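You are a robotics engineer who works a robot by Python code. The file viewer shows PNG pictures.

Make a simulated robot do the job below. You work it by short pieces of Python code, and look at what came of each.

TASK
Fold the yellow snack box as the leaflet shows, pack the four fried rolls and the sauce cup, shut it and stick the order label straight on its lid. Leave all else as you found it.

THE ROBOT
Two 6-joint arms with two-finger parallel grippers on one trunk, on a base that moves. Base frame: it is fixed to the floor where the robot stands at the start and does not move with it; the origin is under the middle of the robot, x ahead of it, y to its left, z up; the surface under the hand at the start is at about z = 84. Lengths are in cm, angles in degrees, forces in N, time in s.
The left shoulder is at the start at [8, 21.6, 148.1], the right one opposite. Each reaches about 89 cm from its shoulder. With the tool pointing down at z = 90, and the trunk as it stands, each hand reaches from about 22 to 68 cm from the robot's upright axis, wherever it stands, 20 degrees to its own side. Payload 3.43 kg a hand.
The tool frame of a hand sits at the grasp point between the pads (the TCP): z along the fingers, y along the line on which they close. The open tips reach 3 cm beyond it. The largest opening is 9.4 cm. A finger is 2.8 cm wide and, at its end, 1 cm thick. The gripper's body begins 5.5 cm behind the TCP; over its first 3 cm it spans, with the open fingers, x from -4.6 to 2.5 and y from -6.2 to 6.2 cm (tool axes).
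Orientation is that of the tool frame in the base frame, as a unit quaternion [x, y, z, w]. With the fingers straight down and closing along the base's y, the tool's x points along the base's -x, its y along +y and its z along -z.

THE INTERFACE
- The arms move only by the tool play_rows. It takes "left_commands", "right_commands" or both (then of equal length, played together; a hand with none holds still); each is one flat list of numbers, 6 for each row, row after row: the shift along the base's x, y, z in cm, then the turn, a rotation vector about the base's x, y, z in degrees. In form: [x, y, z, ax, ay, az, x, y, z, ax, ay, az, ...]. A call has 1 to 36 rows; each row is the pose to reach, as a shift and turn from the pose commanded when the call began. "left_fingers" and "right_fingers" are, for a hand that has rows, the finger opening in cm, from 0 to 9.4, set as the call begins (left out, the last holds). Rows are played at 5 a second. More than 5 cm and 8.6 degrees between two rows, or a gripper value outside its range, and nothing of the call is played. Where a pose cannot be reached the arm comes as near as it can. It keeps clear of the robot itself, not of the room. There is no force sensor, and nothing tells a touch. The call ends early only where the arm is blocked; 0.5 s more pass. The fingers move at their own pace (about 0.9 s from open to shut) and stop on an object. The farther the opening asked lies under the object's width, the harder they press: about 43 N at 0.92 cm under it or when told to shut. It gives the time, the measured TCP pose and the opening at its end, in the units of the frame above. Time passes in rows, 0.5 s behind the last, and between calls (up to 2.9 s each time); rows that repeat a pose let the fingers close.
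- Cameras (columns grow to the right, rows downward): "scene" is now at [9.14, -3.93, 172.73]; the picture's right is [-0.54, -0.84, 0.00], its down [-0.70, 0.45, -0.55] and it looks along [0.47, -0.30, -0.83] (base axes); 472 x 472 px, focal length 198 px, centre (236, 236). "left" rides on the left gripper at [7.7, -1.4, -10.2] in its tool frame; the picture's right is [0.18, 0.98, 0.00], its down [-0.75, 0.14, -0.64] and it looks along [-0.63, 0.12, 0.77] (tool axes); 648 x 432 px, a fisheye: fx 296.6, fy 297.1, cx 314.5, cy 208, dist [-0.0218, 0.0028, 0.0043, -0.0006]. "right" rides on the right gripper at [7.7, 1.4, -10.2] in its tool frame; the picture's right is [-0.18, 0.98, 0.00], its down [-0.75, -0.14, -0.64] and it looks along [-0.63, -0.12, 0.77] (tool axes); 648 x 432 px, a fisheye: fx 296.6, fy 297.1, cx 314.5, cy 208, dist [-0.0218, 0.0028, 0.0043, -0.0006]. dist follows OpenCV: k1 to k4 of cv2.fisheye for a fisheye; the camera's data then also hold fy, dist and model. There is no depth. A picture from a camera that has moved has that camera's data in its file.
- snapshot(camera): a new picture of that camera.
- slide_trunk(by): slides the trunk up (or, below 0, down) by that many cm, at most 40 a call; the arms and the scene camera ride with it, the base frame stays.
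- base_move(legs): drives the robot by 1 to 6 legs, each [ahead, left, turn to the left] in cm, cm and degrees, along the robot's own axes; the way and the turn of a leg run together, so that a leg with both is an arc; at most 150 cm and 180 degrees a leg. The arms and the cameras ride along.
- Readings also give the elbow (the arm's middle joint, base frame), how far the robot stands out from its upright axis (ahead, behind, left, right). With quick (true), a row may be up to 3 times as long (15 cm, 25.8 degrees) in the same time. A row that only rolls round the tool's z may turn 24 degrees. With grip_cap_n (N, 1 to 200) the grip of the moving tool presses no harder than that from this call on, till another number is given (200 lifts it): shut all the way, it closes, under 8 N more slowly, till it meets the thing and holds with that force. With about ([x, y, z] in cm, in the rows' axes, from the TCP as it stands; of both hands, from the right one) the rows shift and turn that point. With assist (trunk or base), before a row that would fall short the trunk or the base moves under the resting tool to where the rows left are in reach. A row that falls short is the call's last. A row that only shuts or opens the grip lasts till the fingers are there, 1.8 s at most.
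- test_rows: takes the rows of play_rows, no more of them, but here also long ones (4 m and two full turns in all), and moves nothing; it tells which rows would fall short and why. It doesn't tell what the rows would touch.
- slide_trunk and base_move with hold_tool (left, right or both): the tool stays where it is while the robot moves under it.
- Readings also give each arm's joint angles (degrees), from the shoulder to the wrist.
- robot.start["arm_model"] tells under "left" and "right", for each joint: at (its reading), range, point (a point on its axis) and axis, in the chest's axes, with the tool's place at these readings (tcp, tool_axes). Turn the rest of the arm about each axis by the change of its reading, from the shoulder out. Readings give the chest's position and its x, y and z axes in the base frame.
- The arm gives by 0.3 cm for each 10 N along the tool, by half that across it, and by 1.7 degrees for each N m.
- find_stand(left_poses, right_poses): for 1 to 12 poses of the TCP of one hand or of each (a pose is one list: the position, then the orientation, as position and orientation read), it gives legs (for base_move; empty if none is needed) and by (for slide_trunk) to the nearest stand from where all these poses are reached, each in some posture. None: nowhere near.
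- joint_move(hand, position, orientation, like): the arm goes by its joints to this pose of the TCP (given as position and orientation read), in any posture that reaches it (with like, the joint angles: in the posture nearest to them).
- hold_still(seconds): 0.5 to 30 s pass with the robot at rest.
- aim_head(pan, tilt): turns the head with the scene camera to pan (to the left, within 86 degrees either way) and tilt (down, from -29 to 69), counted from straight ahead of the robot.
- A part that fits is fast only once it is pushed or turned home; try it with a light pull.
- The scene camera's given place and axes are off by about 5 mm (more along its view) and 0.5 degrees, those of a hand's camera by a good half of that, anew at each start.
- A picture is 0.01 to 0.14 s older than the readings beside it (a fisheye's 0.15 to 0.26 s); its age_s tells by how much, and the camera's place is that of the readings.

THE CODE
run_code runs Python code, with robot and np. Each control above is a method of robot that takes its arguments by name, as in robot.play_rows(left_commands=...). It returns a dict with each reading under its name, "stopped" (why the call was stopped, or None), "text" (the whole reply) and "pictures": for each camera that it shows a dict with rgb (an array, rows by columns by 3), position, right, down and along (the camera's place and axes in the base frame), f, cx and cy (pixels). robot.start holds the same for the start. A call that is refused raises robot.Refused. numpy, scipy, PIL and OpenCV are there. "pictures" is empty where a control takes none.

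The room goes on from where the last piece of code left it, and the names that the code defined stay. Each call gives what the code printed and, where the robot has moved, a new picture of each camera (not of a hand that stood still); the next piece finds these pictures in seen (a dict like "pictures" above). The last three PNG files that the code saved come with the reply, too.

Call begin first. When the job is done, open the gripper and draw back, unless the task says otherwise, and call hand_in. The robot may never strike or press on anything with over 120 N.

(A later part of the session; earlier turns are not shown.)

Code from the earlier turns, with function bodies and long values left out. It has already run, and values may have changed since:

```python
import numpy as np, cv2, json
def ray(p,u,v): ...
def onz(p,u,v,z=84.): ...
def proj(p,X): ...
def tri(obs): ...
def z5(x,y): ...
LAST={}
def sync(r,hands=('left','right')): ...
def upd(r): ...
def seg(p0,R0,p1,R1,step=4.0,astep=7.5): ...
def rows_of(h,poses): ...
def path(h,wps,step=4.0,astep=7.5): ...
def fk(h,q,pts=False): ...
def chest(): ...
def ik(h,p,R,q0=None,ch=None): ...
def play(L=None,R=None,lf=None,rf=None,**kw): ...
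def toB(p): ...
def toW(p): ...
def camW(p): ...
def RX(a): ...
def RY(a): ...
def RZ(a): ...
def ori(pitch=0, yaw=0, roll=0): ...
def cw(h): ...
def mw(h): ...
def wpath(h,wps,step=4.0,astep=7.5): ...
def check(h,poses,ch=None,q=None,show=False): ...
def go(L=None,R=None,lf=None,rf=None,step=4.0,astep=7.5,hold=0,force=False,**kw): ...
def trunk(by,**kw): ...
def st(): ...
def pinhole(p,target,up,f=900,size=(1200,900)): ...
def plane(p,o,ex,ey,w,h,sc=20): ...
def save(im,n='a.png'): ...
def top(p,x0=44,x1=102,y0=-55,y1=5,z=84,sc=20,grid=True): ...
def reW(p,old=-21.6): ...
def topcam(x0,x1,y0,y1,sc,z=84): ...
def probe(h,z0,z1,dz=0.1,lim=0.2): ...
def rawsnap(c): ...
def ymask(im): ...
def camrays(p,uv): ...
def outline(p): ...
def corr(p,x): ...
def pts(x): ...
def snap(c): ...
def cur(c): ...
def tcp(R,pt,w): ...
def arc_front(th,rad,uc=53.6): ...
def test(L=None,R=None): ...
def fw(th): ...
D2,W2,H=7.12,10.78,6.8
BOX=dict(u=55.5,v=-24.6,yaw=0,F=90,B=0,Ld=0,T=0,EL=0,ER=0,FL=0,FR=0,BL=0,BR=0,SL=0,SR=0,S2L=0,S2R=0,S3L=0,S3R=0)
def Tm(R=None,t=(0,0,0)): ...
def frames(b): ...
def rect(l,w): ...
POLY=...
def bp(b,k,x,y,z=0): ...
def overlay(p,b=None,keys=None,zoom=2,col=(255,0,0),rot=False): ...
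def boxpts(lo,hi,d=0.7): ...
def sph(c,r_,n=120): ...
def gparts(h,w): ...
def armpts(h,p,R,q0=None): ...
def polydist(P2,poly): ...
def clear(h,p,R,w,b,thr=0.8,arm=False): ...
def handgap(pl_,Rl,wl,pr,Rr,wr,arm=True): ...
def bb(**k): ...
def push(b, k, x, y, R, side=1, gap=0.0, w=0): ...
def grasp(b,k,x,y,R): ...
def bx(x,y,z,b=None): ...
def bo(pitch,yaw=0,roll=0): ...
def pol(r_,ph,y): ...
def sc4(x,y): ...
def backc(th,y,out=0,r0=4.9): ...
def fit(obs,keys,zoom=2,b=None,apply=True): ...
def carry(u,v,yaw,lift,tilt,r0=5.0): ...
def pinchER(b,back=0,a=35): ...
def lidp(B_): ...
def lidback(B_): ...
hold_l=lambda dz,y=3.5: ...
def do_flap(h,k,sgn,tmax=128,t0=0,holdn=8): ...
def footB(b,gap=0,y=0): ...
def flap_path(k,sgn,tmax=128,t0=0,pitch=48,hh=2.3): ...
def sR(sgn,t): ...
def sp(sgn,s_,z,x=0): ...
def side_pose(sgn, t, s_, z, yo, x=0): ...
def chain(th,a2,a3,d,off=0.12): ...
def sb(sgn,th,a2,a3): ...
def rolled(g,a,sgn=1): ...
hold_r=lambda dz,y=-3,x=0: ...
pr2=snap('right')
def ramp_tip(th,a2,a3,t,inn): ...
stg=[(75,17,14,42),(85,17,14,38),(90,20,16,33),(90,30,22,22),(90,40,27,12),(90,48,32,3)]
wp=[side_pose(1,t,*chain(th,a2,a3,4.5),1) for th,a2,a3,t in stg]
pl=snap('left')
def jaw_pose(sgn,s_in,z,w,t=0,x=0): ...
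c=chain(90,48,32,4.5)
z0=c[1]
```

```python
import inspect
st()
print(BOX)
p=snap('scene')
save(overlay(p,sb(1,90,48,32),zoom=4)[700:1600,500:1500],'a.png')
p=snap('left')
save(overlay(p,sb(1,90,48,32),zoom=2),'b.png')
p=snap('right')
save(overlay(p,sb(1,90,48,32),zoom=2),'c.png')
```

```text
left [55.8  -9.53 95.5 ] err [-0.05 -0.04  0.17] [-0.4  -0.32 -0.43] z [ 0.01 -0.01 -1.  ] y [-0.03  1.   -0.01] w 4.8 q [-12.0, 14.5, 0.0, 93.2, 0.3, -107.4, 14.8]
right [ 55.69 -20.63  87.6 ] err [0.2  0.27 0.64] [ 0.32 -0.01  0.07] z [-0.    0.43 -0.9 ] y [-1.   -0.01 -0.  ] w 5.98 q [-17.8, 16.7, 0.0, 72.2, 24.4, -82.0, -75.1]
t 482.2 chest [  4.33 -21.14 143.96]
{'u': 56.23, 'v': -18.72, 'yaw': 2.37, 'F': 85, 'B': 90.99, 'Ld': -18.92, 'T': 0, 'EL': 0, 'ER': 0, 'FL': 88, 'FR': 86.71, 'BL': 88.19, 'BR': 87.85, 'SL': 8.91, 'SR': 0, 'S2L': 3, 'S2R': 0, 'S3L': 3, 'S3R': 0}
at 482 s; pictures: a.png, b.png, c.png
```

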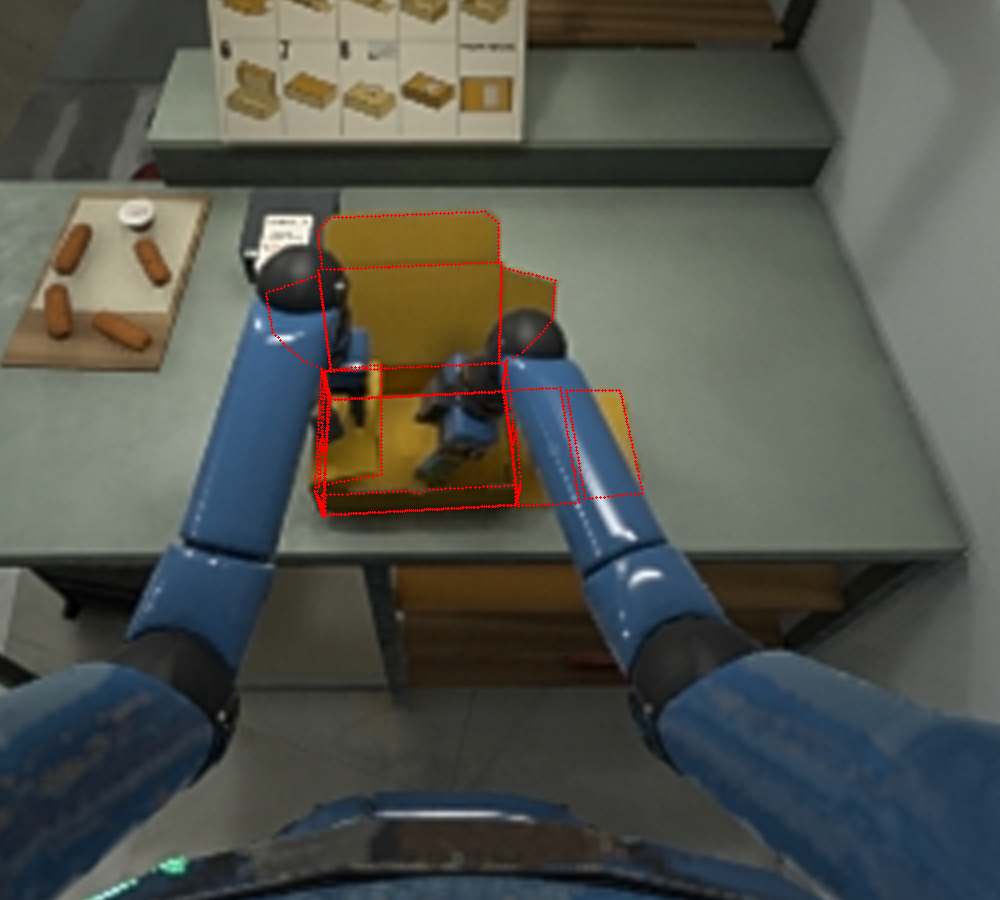

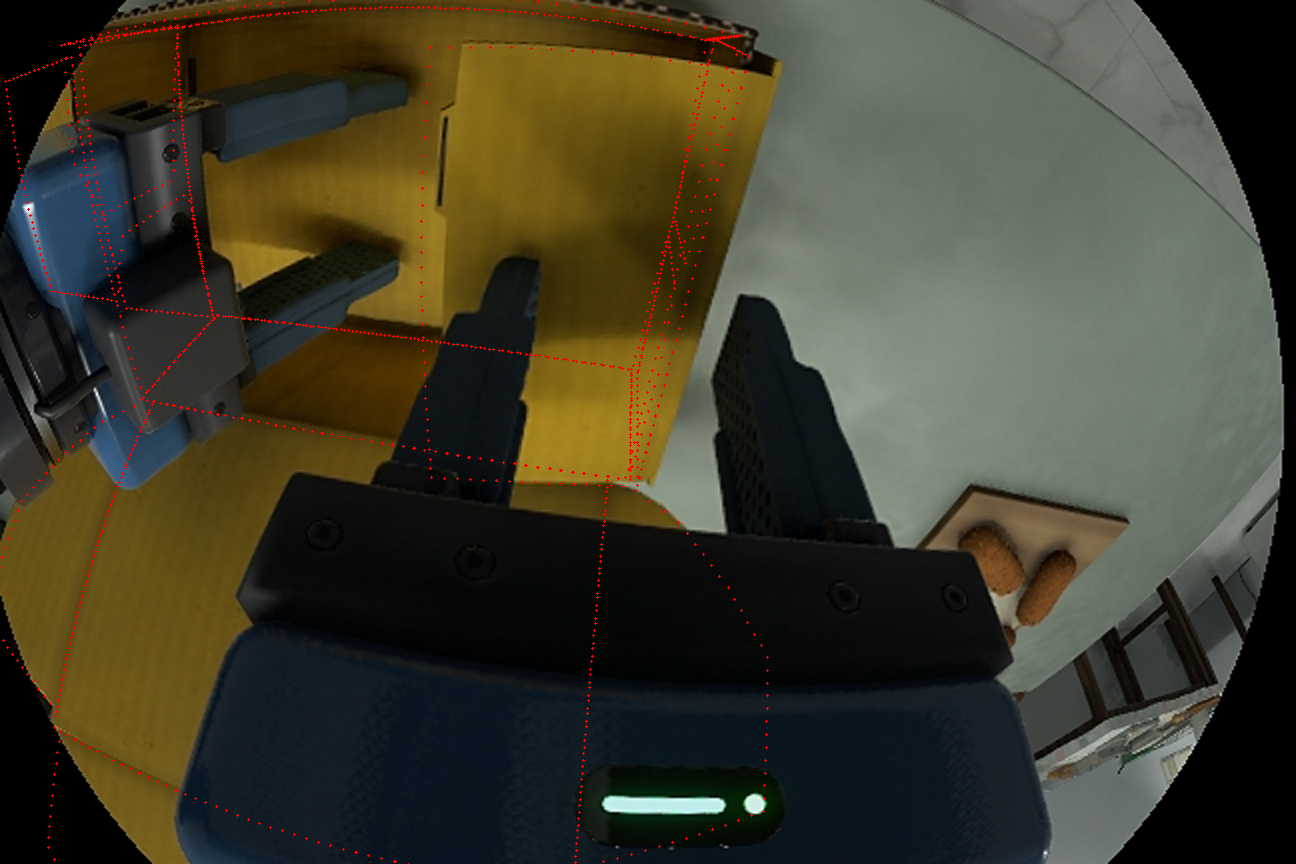

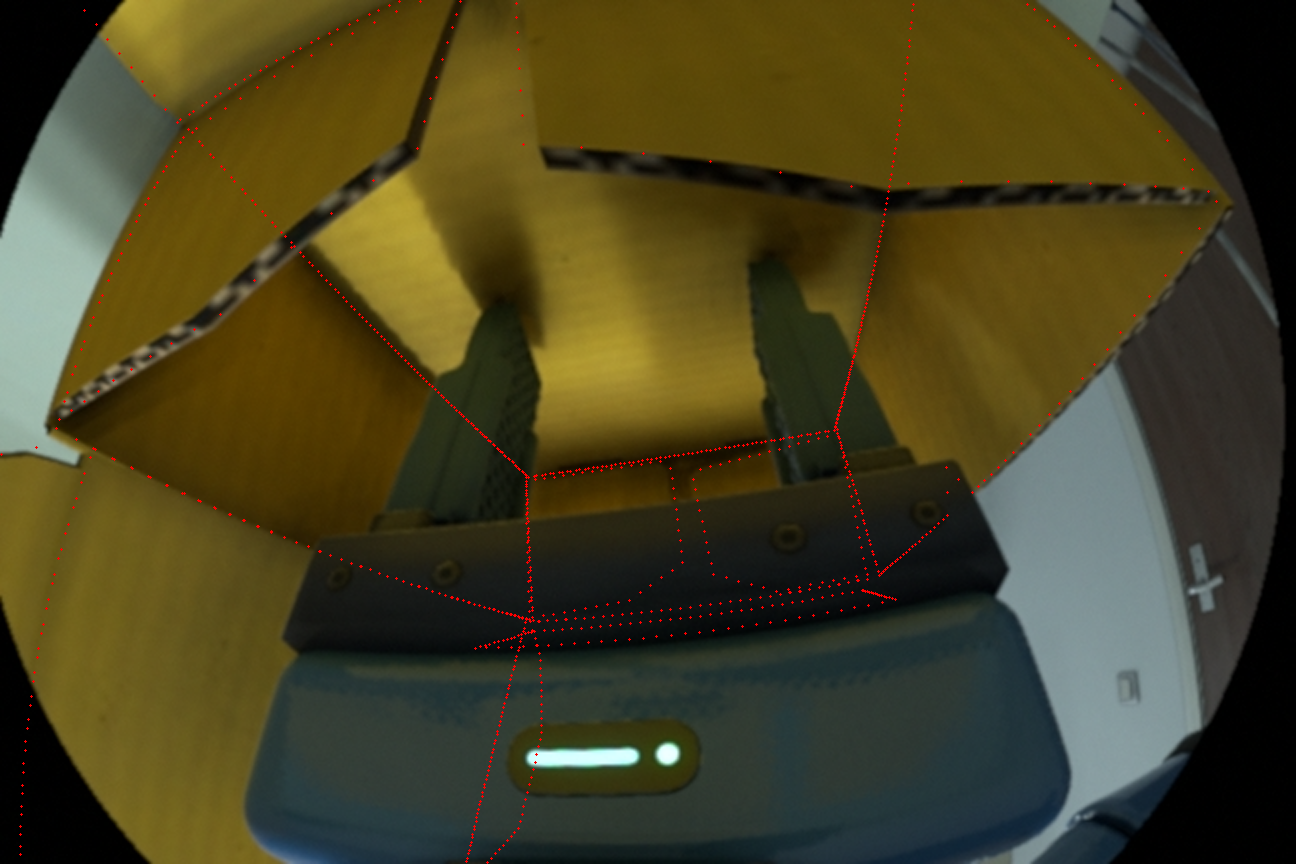

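```python
d=4.2
c=chain(88,50,34,d);print(c)
go(L=[jaw_pose(1,-4.4,8.1,6.1)],lf=6.1,step=0.5,hold=2)
c=chain(89,56,43,d);print(c)
go(L=[jaw_pose(1,c[0],c[1],6.1)],step=0.5,hold=1)
st()
b=sb(1,89,56,43)
save(overlay(snap('left'),b,zoom=2),'b.png')
save(overlay(snap('scene'),b,zoom=4)[700:1600,500:1500],'a.png')
```

```text
[-4.44  7.98]
[-4.65  6.75]
left [55.8  -9.7  94.21] err [-0.05 -0.16  0.31] [-0.11 -0.02 -0.43] z [ 0. -0. -1.] y [-0.03  1.   -0.  ] w 6.13 q [-12.2, 14.3, 0.0, 91.0, 0.2, -105.3, 14.9]
right [ 55.7  -20.62  87.6 ] err [0.21 0.27 0.64] [ 0.32 -0.01  0.07] z [-0.    0.43 -0.9 ] y [-1.   -0.01 -0.  ] w 5.98 q [-17.8, 16.7, 0.0, 72.2, 24.4, -82.0, -75.1]
t 483.8 chest [  4.33 -21.14 143.96]
at 484 s; pictures: scene, left, b.png, a.png
```

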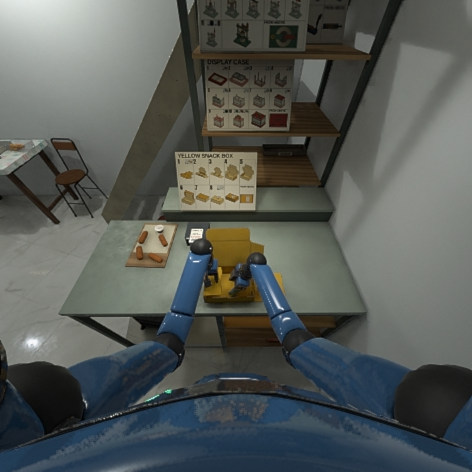

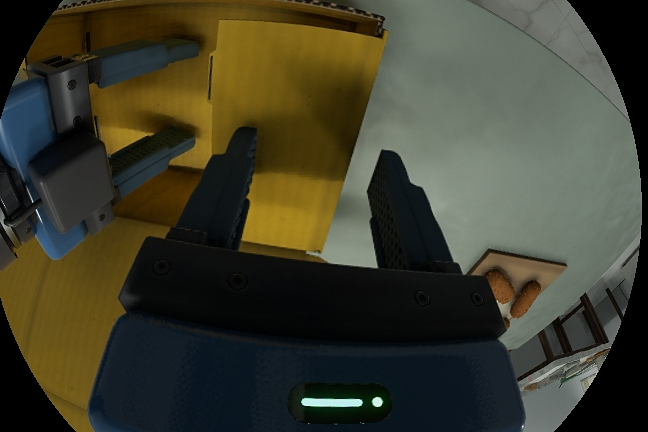

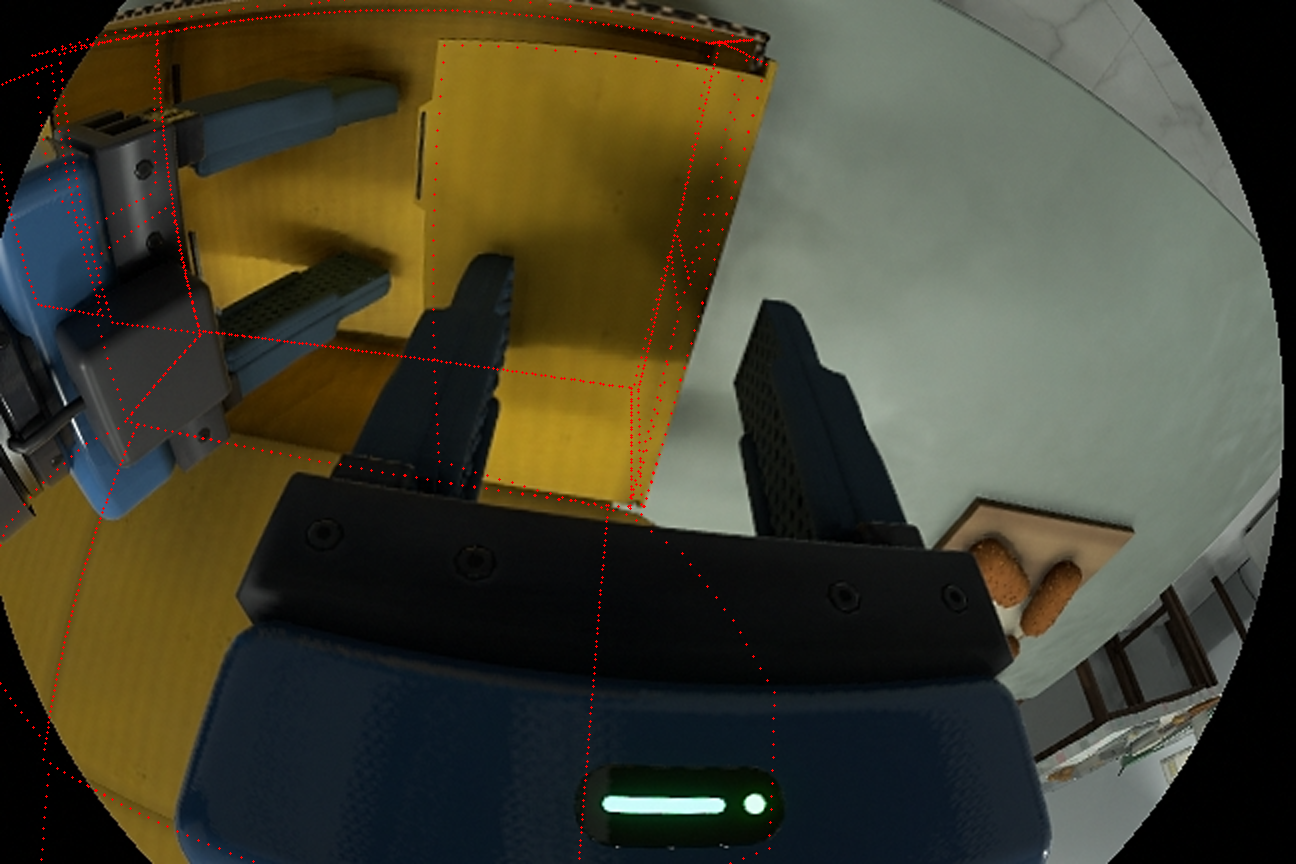

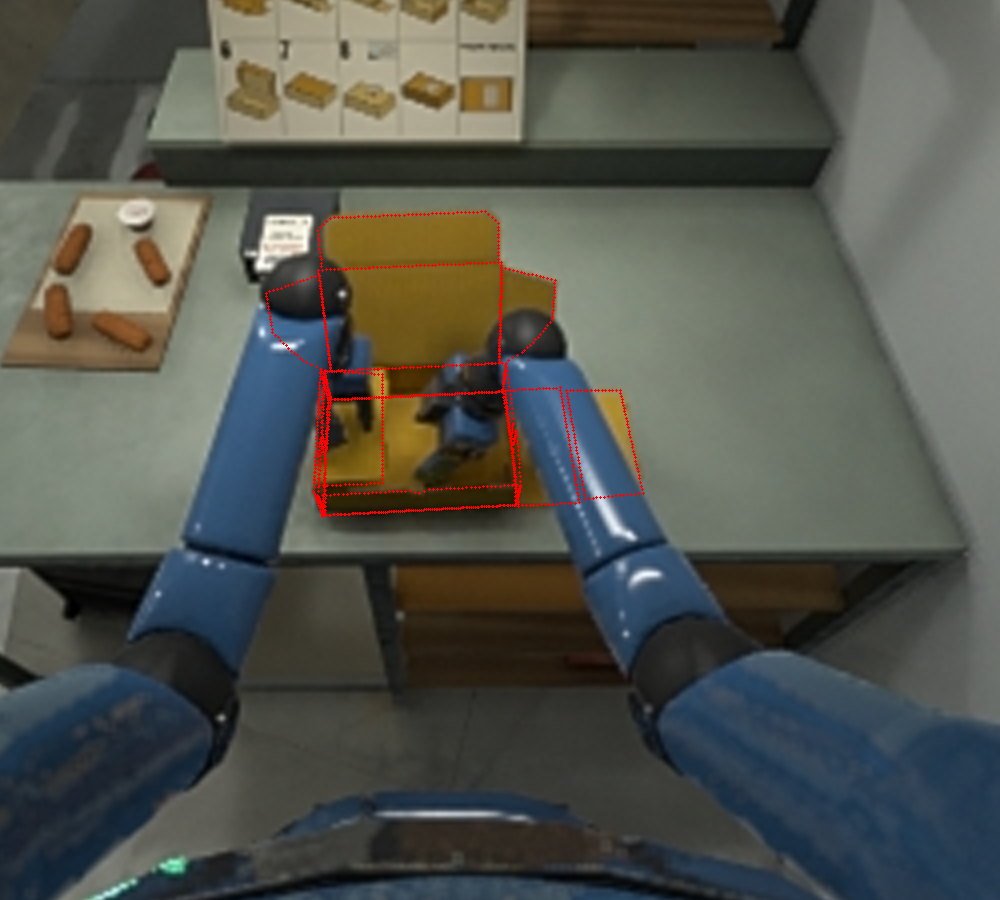

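```python
c=chain(89,63,51,d);print(c)
go(L=[jaw_pose(1,c[0],c[1],6.1)],step=0.5,hold=0);st()
c=chain(89,66,55,d);print(c)
w=0.35-c[0]
go(L=[jaw_pose(1,c[0],c[1],w)],lf=w,step=0.25,hold=3)
st()
b=sb(1,89,66,55)
save(overlay(snap('left'),b,zoom=2),'b.png')
```

```text
[-4.43  5.61]
left [55.61 -9.43 92.98] err [-0.23 -0.1   0.22] [-0.2  -0.16 -0.43] z [ 0. -0. -1.] y [-0.03  1.   -0.  ] w 6.15 q [-12.0, 13.9, 0.0, 89.5, 0.2, -103.3, 14.7]
right [ 55.7  -20.62  87.6 ] err [0.21 0.27 0.64] [ 0.32 -0.01  0.07] z [-0.    0.43 -0.9 ] y [-1.   -0.01 -0.  ] w 5.98 q [-17.8, 16.7, 0.0, 72.2, 24.4, -82.0, -75.1]
t 484.8 chest [  4.34 -21.16 143.96]
[-4.23  5.11]
left [ 55.65 -10.13  92.47] err [-0.21 -0.24  0.21] [ 0.02 -0.11 -0.43] z [ 0.  0. -1.] y [-0.03  1.    0.  ] w 4.63 q [-12.8, 14.0, 0.0, 88.2, 0.0, -102.3, 15.4]
right [ 55.7  -20.62  87.6 ] err [0.21 0.27 0.64] [ 0.32 -0.01  0.07] z [-0.    0.43 -0.9 ] y [-1.   -0.01 -0.  ] w 5.98 q [-17.8, 16.7, 0.0, 72.2, 24.4, -82.0, -75.1]
t 487.1 chest [  4.34 -21.13 143.96]
at 487 s; pictures: scene, left, b.png
```

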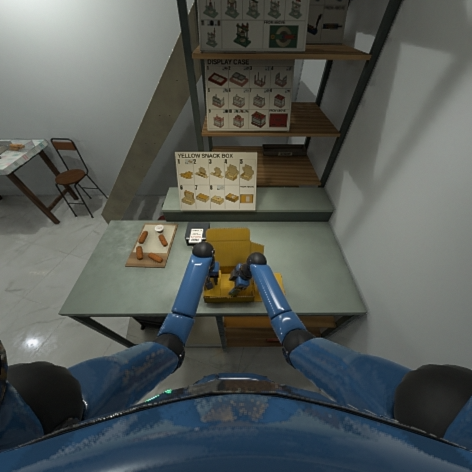

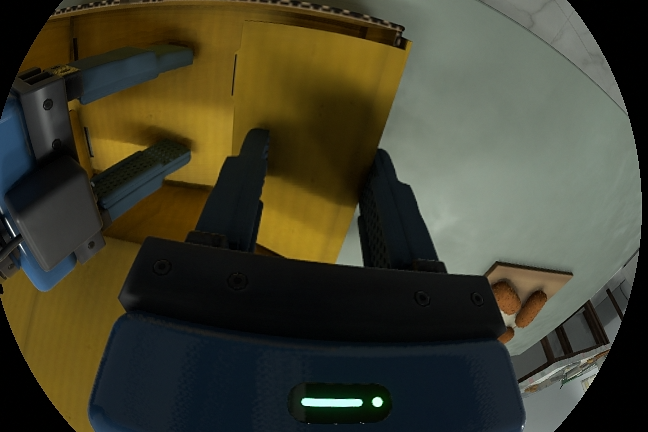

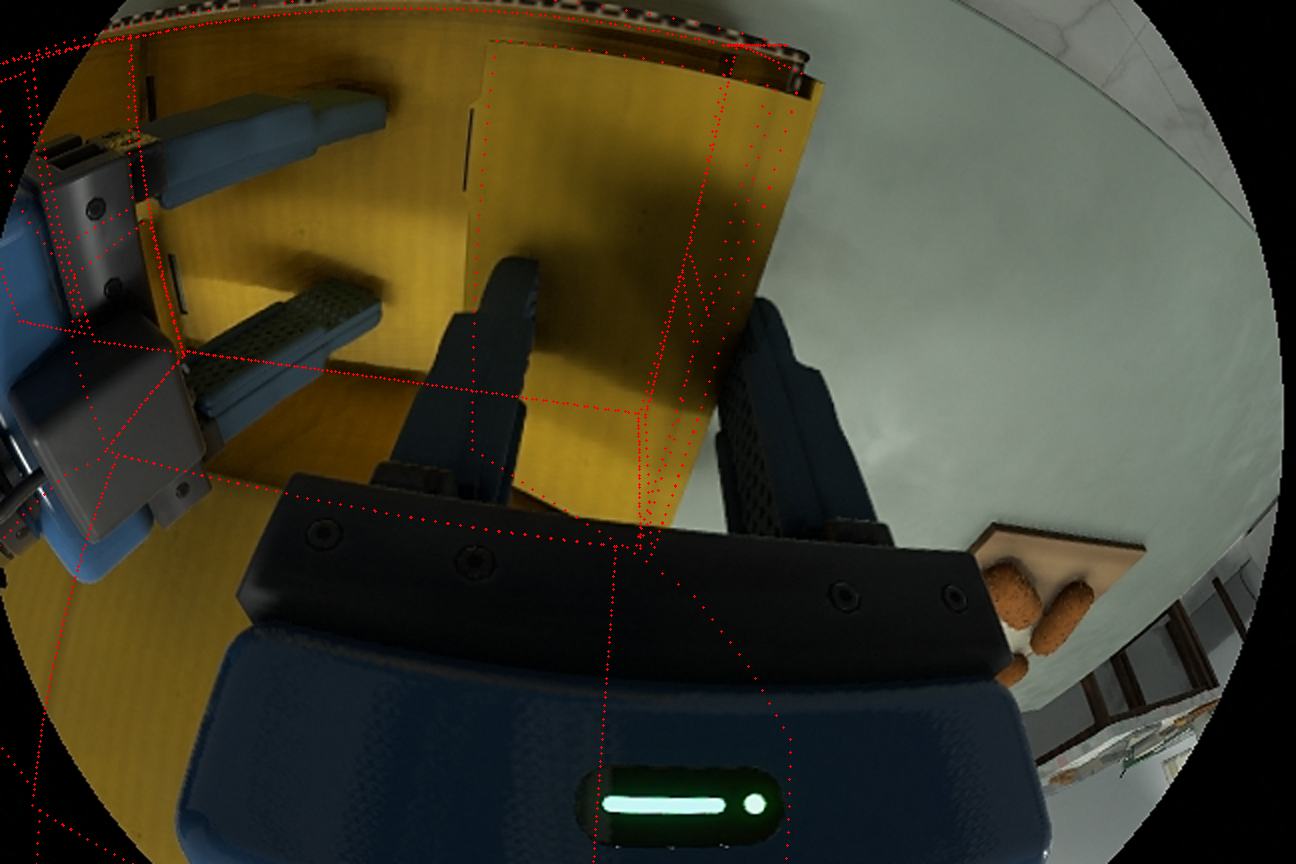

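```python
for a2,a3 in [(70,62),(75,69),(79,76)]:
    c=chain(89.5,a2,a3,d)
    w=0.25-c[0];print(c,w)
    go(L=[jaw_pose(1,c[0],c[1],w)],lf=w,step=0.3,hold=2)
    st()
b=sb(1,89.5,a2,a3)
save(overlay(snap('left'),b,zoom=2),'b.png')
save(overlay(snap('scene'),b,zoom=4)[700:1600,500:1500],'a.png')
```

```text
[-3.84  4.36] 4.0901919679696
left [55.69 -9.86 91.82] err [-0.17 -0.12  0.31] [ 0.05 -0.22 -0.43] z [ 0.  0. -1.] y [-0.03  1.    0.  ] w 4.14 q [-12.5, 13.9, 0.0, 87.2, 0.0, -101.0, 15.1]
right [ 55.69 -20.65  87.61] err [0.21 0.25 0.65] [ 0.32 -0.01  0.07] z [-0.    0.43 -0.9 ] y [-1.   -0.01 -0.  ] w 5.98 q [-17.8, 16.7, 0.0, 72.3, 24.4, -82.0, -75.1]
t 488.2 chest [  4.35 -21.13 143.96]
[-3.23  3.69] 3.479192012550967
left [55.71 -9.4  91.42] err [-0.14  0.04  0.58] [ 0.27 -0.18 -0.09] z [ 0.  0. -1.] y [-0.04  1.    0.  ] w 3.33 q [-12.2, 13.9, 0.0, 86.5, -0.3, -100.4, 15.0]
right [ 55.69 -20.65  87.61] err [0.21 0.25 0.65] [ 0.16 -0.01 -0.09] z [-0.    0.43 -0.91] y [-1. -0. -0.] w 5.98 q [-17.7, 16.7, 0.0, 72.2, 24.3, -82.0, -75.1]
t 489.3 chest [  4.28 -21.08 143.97]
[-2.56  3.2 ] 2.8126621866548778
left [55.67 -9.22 91.38] err [-0.16 -0.11  1.03] [ 0.16 -0.2  -0.31] z [ 0.  0. -1.] y [-0.04  1.    0.  ] w 2.9 q [-11.8, 13.7, 0.0, 86.6, -0.2, -100.2, 14.5]
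right [ 55.68 -20.67  87.61] err [0.2  0.23 0.65] [ 0.09 -0.1  -0.11] z [ 0.    0.42 -0.91] y [-1. -0. -0.] w 5.98 q [-17.7, 16.8, 0.0, 72.0, 24.3, -81.8, -75.2]
t 490.2 chest [  4.18 -21.27 144.01]
at 490 s; pictures: scene, left, b.png, a.png
```

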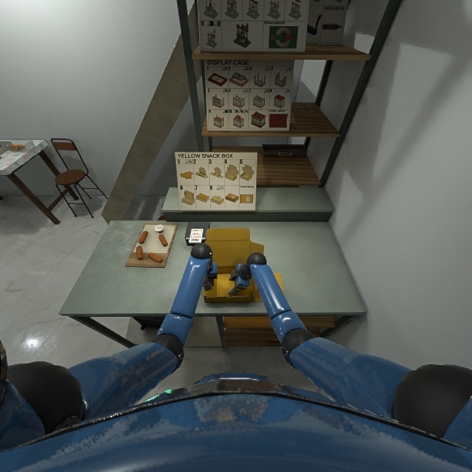

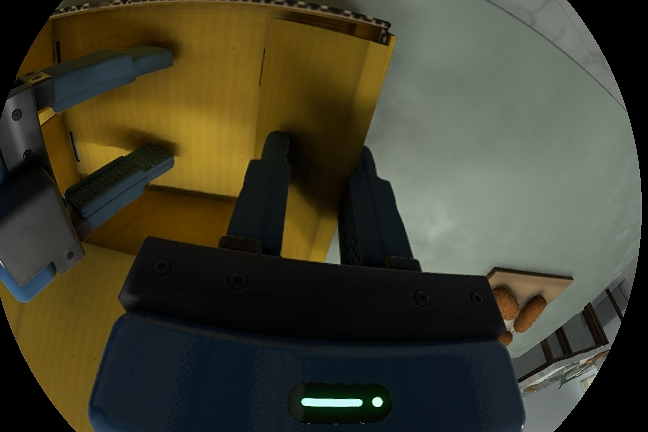

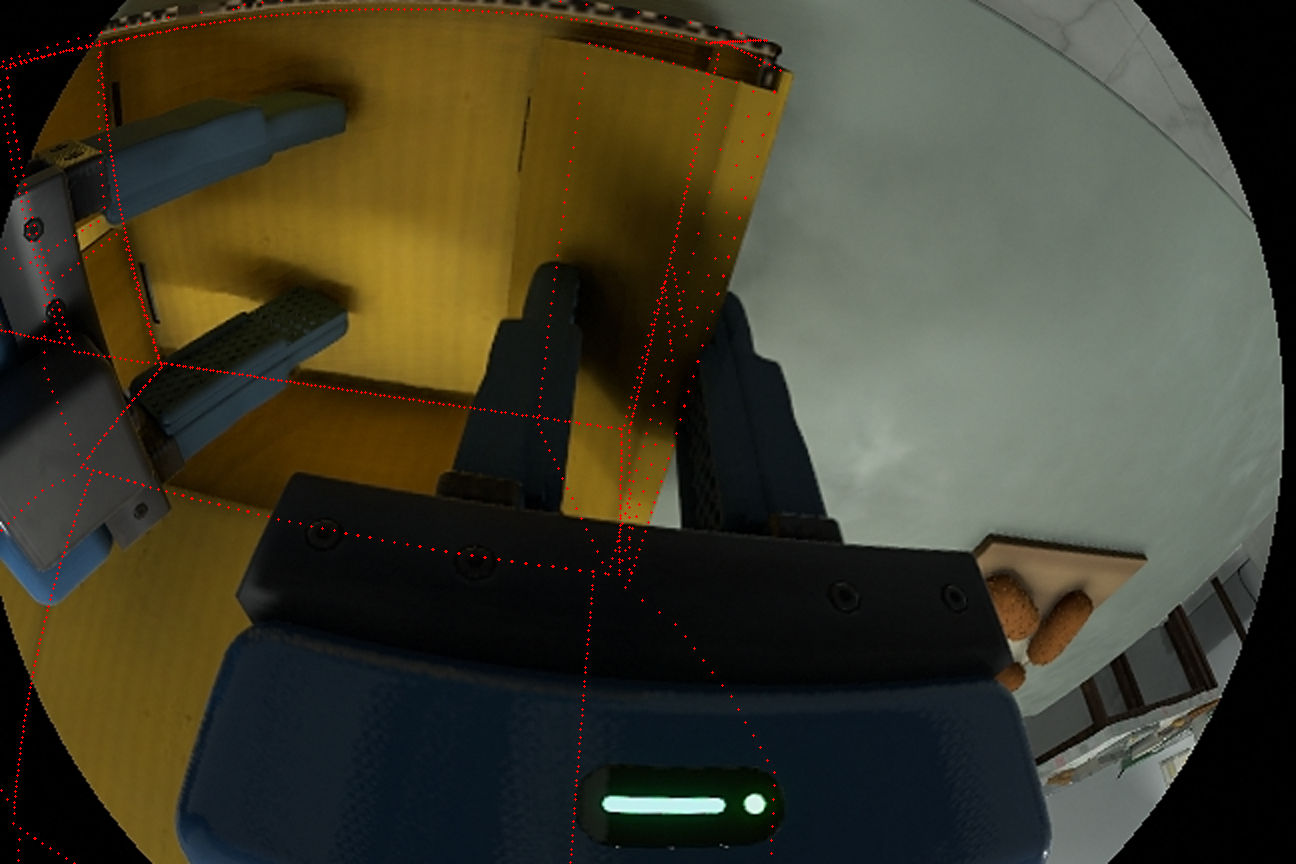

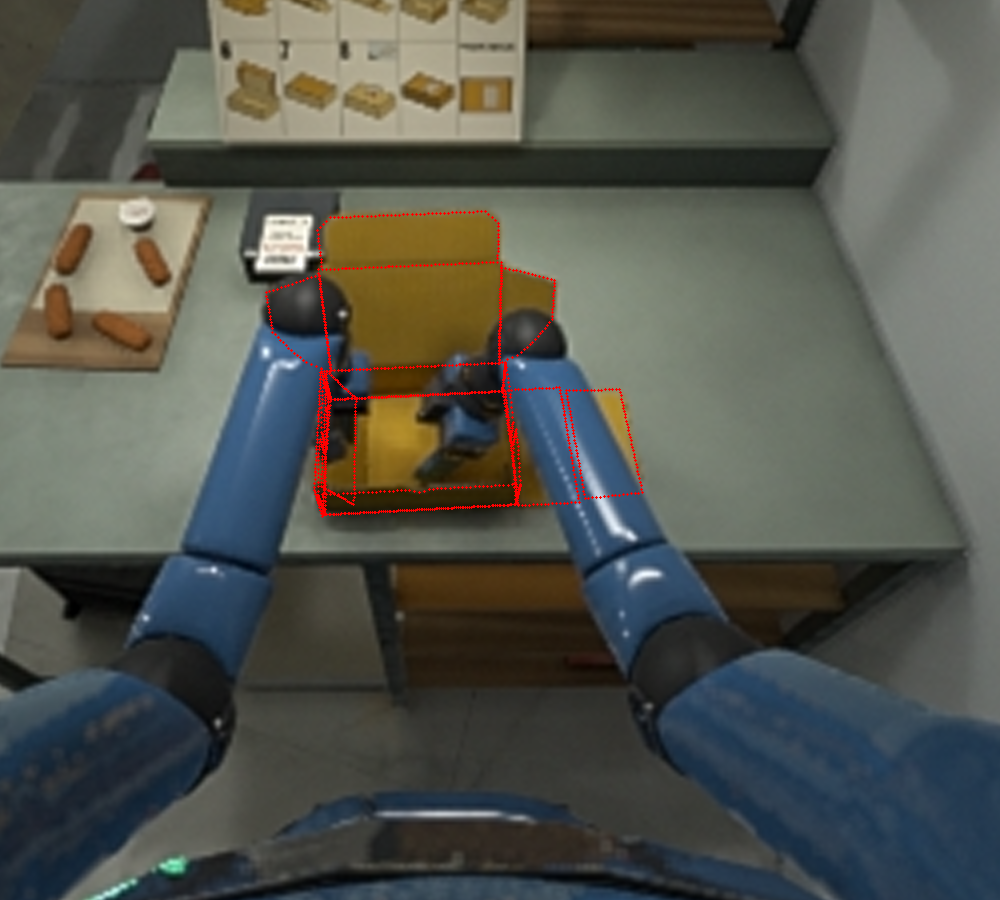

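```python
go(L=[jaw_pose(1,-2.6,4.05,2.85)],step=0.4,hold=1);st()
for w in [2.2,1.6]:
    go(L=[jaw_pose(1,0.2-w,4.05,w)],lf=w,step=0.2,hold=3,grip_cap_n=40)
    st()
b=sb(1,90,85,80)
save(overlay(snap('left'),b,zoom=2),'b.png')
save(overlay(snap('scene'),b,zoom=4)[700:1600,500:1500],'a.png')
```

```text
left [55.66 -9.19 91.41] err [-0.17 -0.07  0.21] [-0.04 -0.36 -0.31] z [ 0.01 -0.   -1.  ] y [-0.04  1.   -0.  ] w 2.89 q [-11.7, 13.5, 0.0, 87.1, 0.1, -100.4, 14.4]
right [ 55.83 -20.76  87.68] err [0.35 0.13 0.72] [ 0.13  0.15 -0.05] z [-0.    0.42 -0.91] y [-1. -0.  0.] w 5.98 q [-17.8, 16.6, 0.0, 72.4, 24.3, -82.1, -75.1]
t 491.3 chest [  4.31 -21.26 143.96]
left [55.61 -8.96 91.31] err [-0.21 -0.11  0.11] [-0.02  0.11 -0.56] z [-0. -0. -1.] y [-0.03  1.   -0.  ] w 2.27 q [-11.3, 13.6, 0.0, 87.0, 0.1, -100.8, 13.9]
right [ 55.83 -20.76  87.68] err [0.35 0.13 0.72] [ 0.13  0.15 -0.05] z [-0.    0.42 -0.91] y [-1. -0.  0.] w 5.98 q [-17.7, 16.6, 0.0, 72.4, 24.3, -82.1, -75.1]
t 492.4 chest [  4.31 -21.24 143.97]
left [55.55 -8.5  91.46] err [-0.26  0.05  0.26] [ 0.05 -0.22 -0.56] z [ 0.  0. -1.] y [-0.03  1.    0.  ] w 1.81 q [-11.1, 13.3, 0.0, 87.5, 0.0, -100.6, 13.6]
right [ 55.83 -20.78  87.68] err [0.35 0.12 0.72] [ 0.13  0.15 -0.05] z [-0.    0.42 -0.91] y [-1. -0.  0.] w 5.98 q [-17.7, 16.6, 0.0, 72.4, 24.3, -82.1, -75.1]
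t 493.7 chest [  4.32 -21.28 143.97]
at 494 s; pictures: scene, left, b.png, a.png
```

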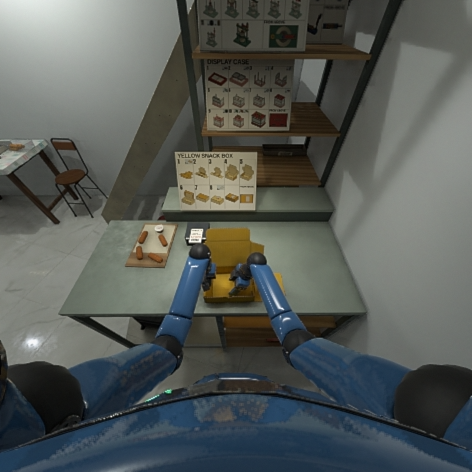

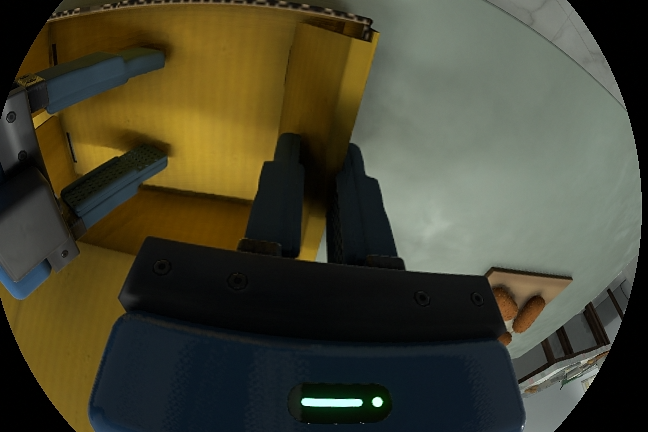

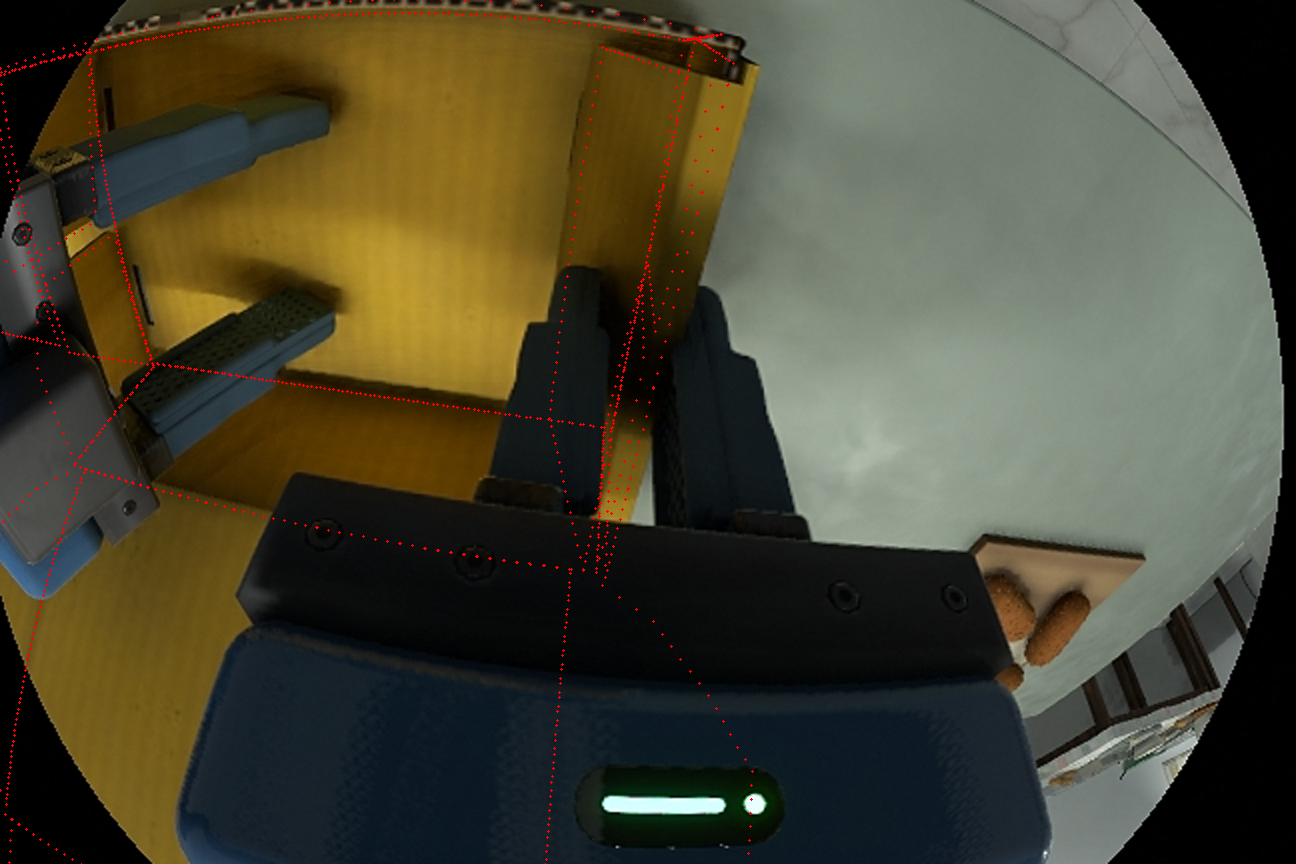

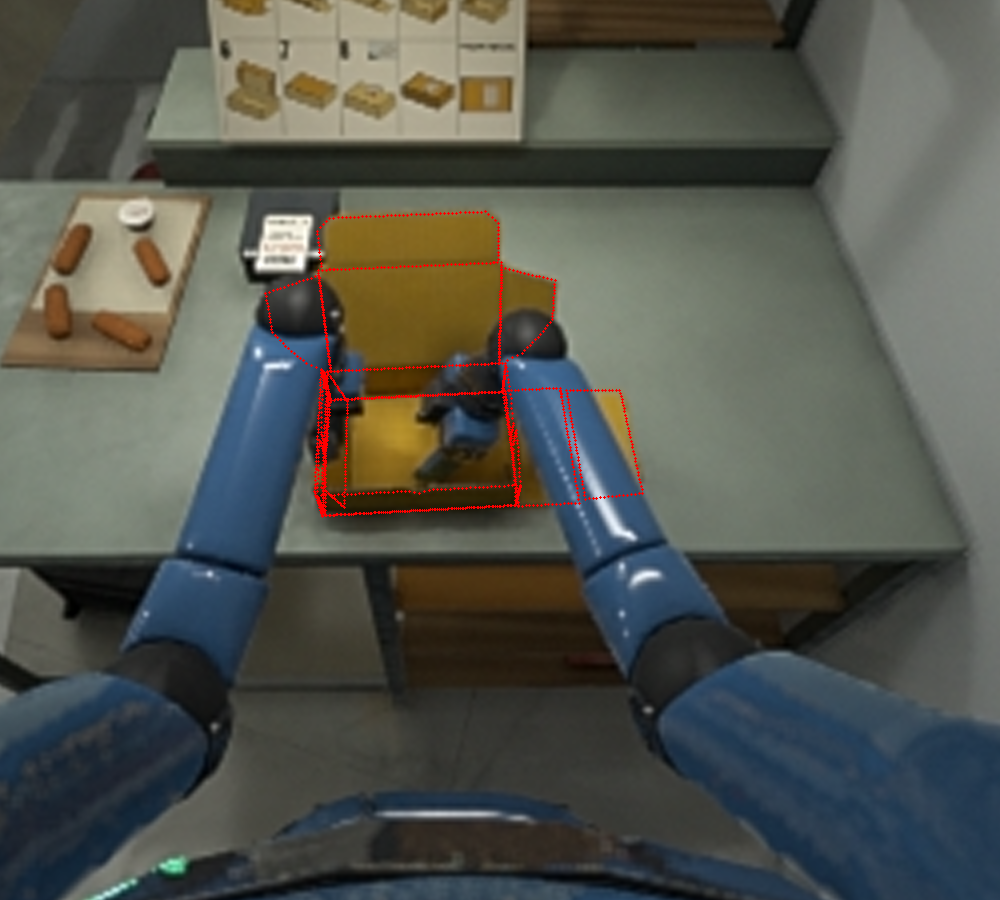

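```python
go(L=[jaw_pose(1,0.2-1.2,4.1,1.2)],lf=1.0,step=0.2,hold=3,grip_cap_n=45);st()
save(overlay(snap('left'),sb(1,90,88,86),zoom=2),'a.png')
go(L=[jaw_pose(1,0.2-0.95,4.1,0.95)],lf=0,step=0.2,hold=6,grip_cap_n=45);st()
b=sb(1,90,90,90)
p=snap('left')
save(overlay(p,b,zoom=2),'b.png')
save(cv2.resize(p['rgb'][0:230,230:420],None,fx=5,fy=5,interpolation=cv2.INTER_CUBIC),'c.png')
```

```text
left [55.58 -8.38 91.48] err [-0.22 -0.04  0.23] [-0.9  -0.18 -0.43] z [ 0.   -0.02 -1.  ] y [-0.03  1.   -0.02] w 1.61 q [-10.5, 13.1, 0.0, 87.7, 0.7, -100.5, 13.3]
right [ 55.82 -20.78  87.69] err [0.34 0.12 0.73] [0.11 0.13 0.04] z [-0.    0.42 -0.91] y [-1.   -0.01  0.  ] w 5.98 q [-17.7, 16.7, 0.0, 72.3, 24.3, -82.1, -75.2]
t 495.1 chest [  4.39 -21.23 143.92]
left [55.59 -8.38 91.48] err [-0.2  -0.16  0.23] [-0.65 -0.25 -0.54] z [ 0.   -0.01 -1.  ] y [-0.03  1.   -0.01] w 1.61 q [-10.5, 13.1, 0.0, 87.8, 0.7, -100.5, 13.3]
right [ 55.83 -20.78  87.68] err [0.35 0.12 0.72] [0.11 0.13 0.04] z [-0.    0.42 -0.91] y [-1.   -0.01  0.  ] w 5.98 q [-17.7, 16.7, 0.0, 72.3, 24.3, -82.1, -75.2]
t 496.6 chest [  4.41 -21.24 143.92]
at 497 s; pictures: scene, a.png, b.png, c.png
```

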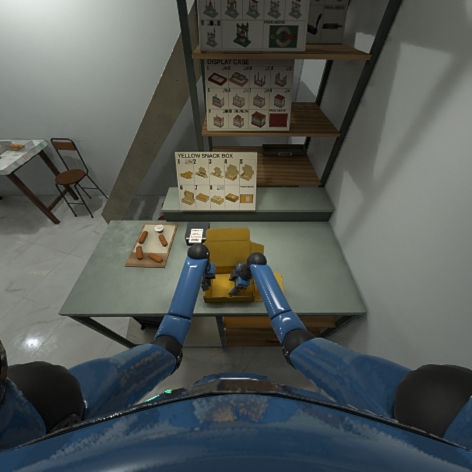

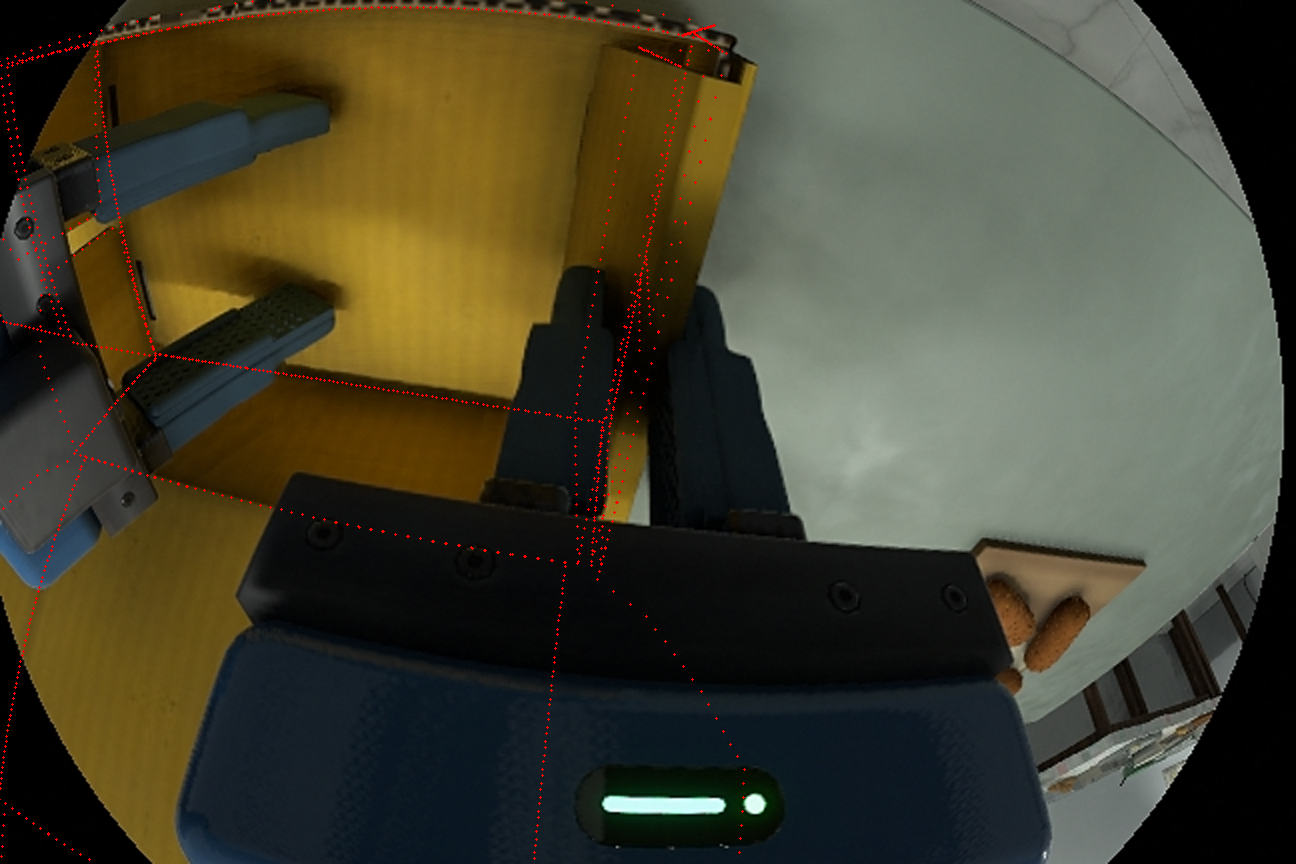

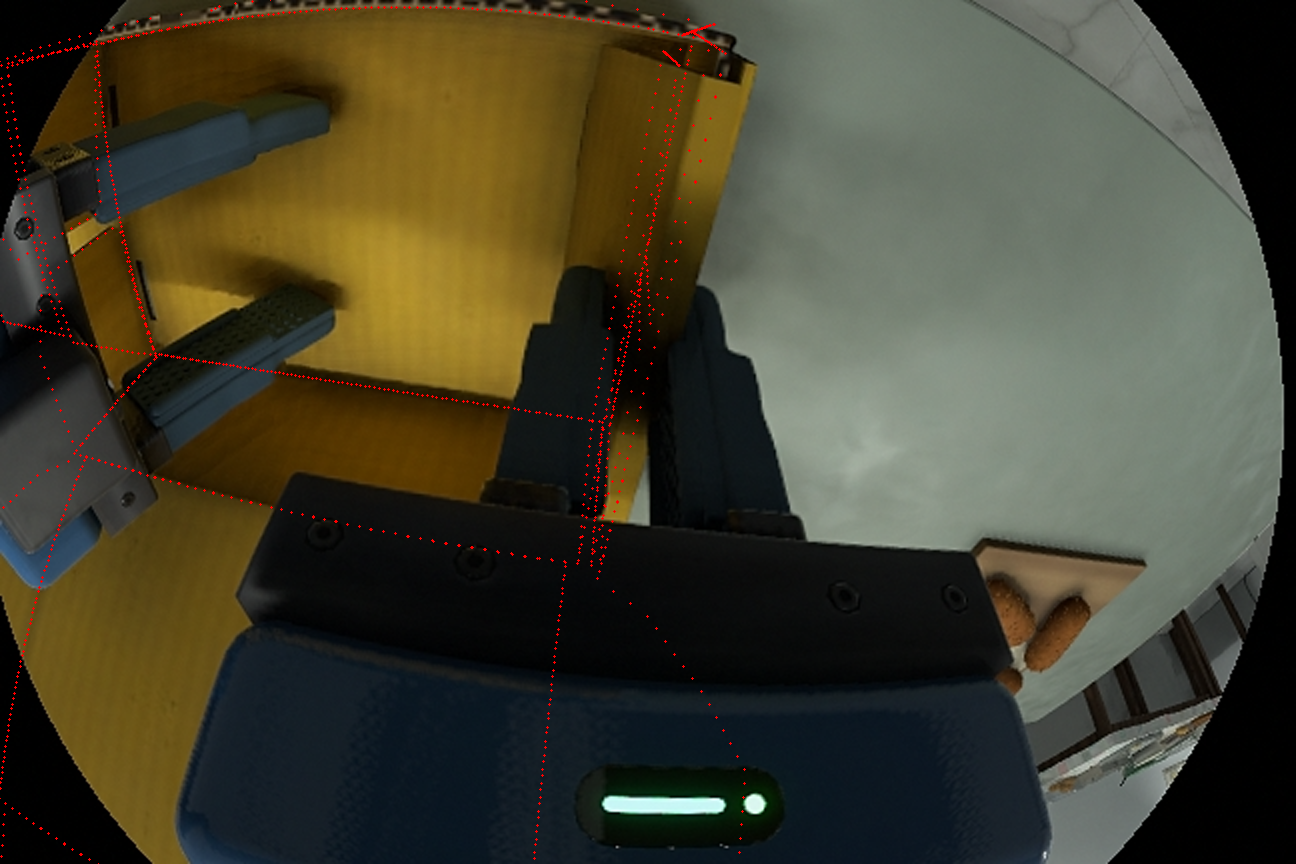

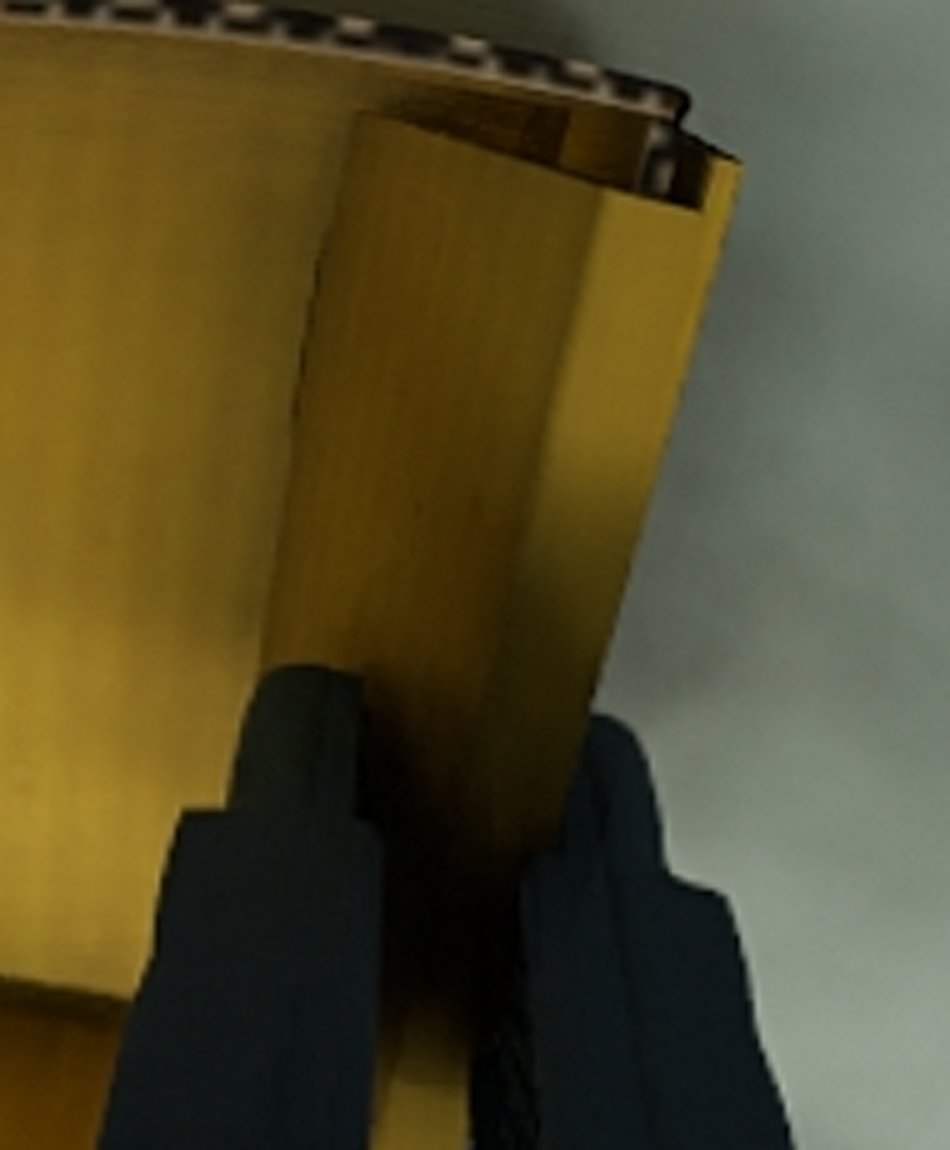

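```python
p=snap('left')
b=sb(1,90,82,85)
b2=fit([(p,'S3L' if 'S3L' in POLY else list(POLY)[0],0,0,604,44)],['S3L'],b=b,apply=False) if False else None
print({k:v for k,v in POLY.items()})
go(L=[jaw_pose(1,0.2-0.95,4.7,0.95)],lf=0,step=0.15,hold=5,grip_cap_n=45);st()
p=snap('left')
save(overlay(p,sb(1,90,90,90),zoom=2),'b.png')
save(cv2.resize(p['rgb'][0:230,230:420],None,fx=5,fy=5,interpolation=cv2.INTER_CUBIC),'c.png')
```

```text
{'base': [(-7.12, -10.78), (7.12, -10.78), (7.12, 10.78), (-7.12, 10.78)], 'F': [(0, -10.48), (6.8, -10.48), (6.8, -1), (5.8, 0), (6.8, 1), (6.8, 10.48), (0, 10.48)], 'B': [(0, -10.48), (6.8, -10.48), (6.8, 10.48), (0, 10.48)], 'Ld': [(0, -9.7), (13.95, -9.7), (13.95, 9.7), (0, 9.7)], 'T': [(0, -9.3), (4.8, -9.3), (6.25, -7.9), (6.25, 7.9), (4.8, 9.3), (0, 9.3)], 'FL': [(0, 0.3), (6.3, 0.3), (6.7, 0.7), (6.7, 5.0), (4.3, 6.3), (0, 6.65)], 'FR': [(0, -0.3), (6.3, -0.3), (6.7, -0.7), (6.7, -5.0), (4.3, -6.3), (0, -6.65)], 'BL': [(0, -0.3), (6.3, -0.3), (6.7, -0.7), (6.7, -5.0), (4.3, -6.3), (0, -6.65)], 'BR': [(0, 0.3), (6.3, 0.3), (6.7, 0.7), (6.7, 5.0), (4.3, 6.3), (0, 6.65)], 'EL': [(0, -0.15), (1, -0.4), (2.6, -1.4), (4.4, -3.6), (5.85, -6.0), (5.85, -11.3), (0, -13.3)], 'ER': [(0, 0.15), (1, 0.4), (2.6, 1.4), (4.4, 3.6), (5.85, 6.0), (5.85, 11.3), (0, 13.3)], 'SL': [(0, -7.25), (6.8, -7.25), (6.8, 7.25), (0, 7.25)], 'S2L': [(0, -6.85), (0.72, -6.85), (0.72, 6.85), (0, 6.85)], 'S3L': [(0, -6.85), (6.55, -6.55), (6.55, 6.55), (0, 6.85)], 'SR': [(0, -7.25), (6.8, -7.25), (6.8, 7.25), (0, 7.25)], 'S2R': [(0, -6.85), (0.72, -6.85), (0.72, 6.85), (0, 6.85)], 'S3R': [(0, -6.85), (6.55, -6.55), (6.55, 6.55), (0, 6.85)]}
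left [55.68 -8.37 91.81] err [-0.11 -0.14 -0.04] [-0.79 -0.16 -0.31] z [ 0.   -0.01 -1.  ] y [-0.04  1.   -0.01] w 1.42 q [-10.3, 13.0, 0.0, 88.6, 0.8, -101.2, 13.1]
right [ 55.67 -20.58  87.56] err [0.19 0.32 0.6 ] [0.47 0.16 0.18] z [-0.01  0.43 -0.9 ] y [-1.   -0.01  0.  ] w 5.98 q [-17.8, 16.7, 0.0, 72.5, 24.5, -82.2, -75.2]
t 499.2 chest [  4.54 -21.1  143.97]
at 499 s; pictures: scene, left, b.png, c.png
```

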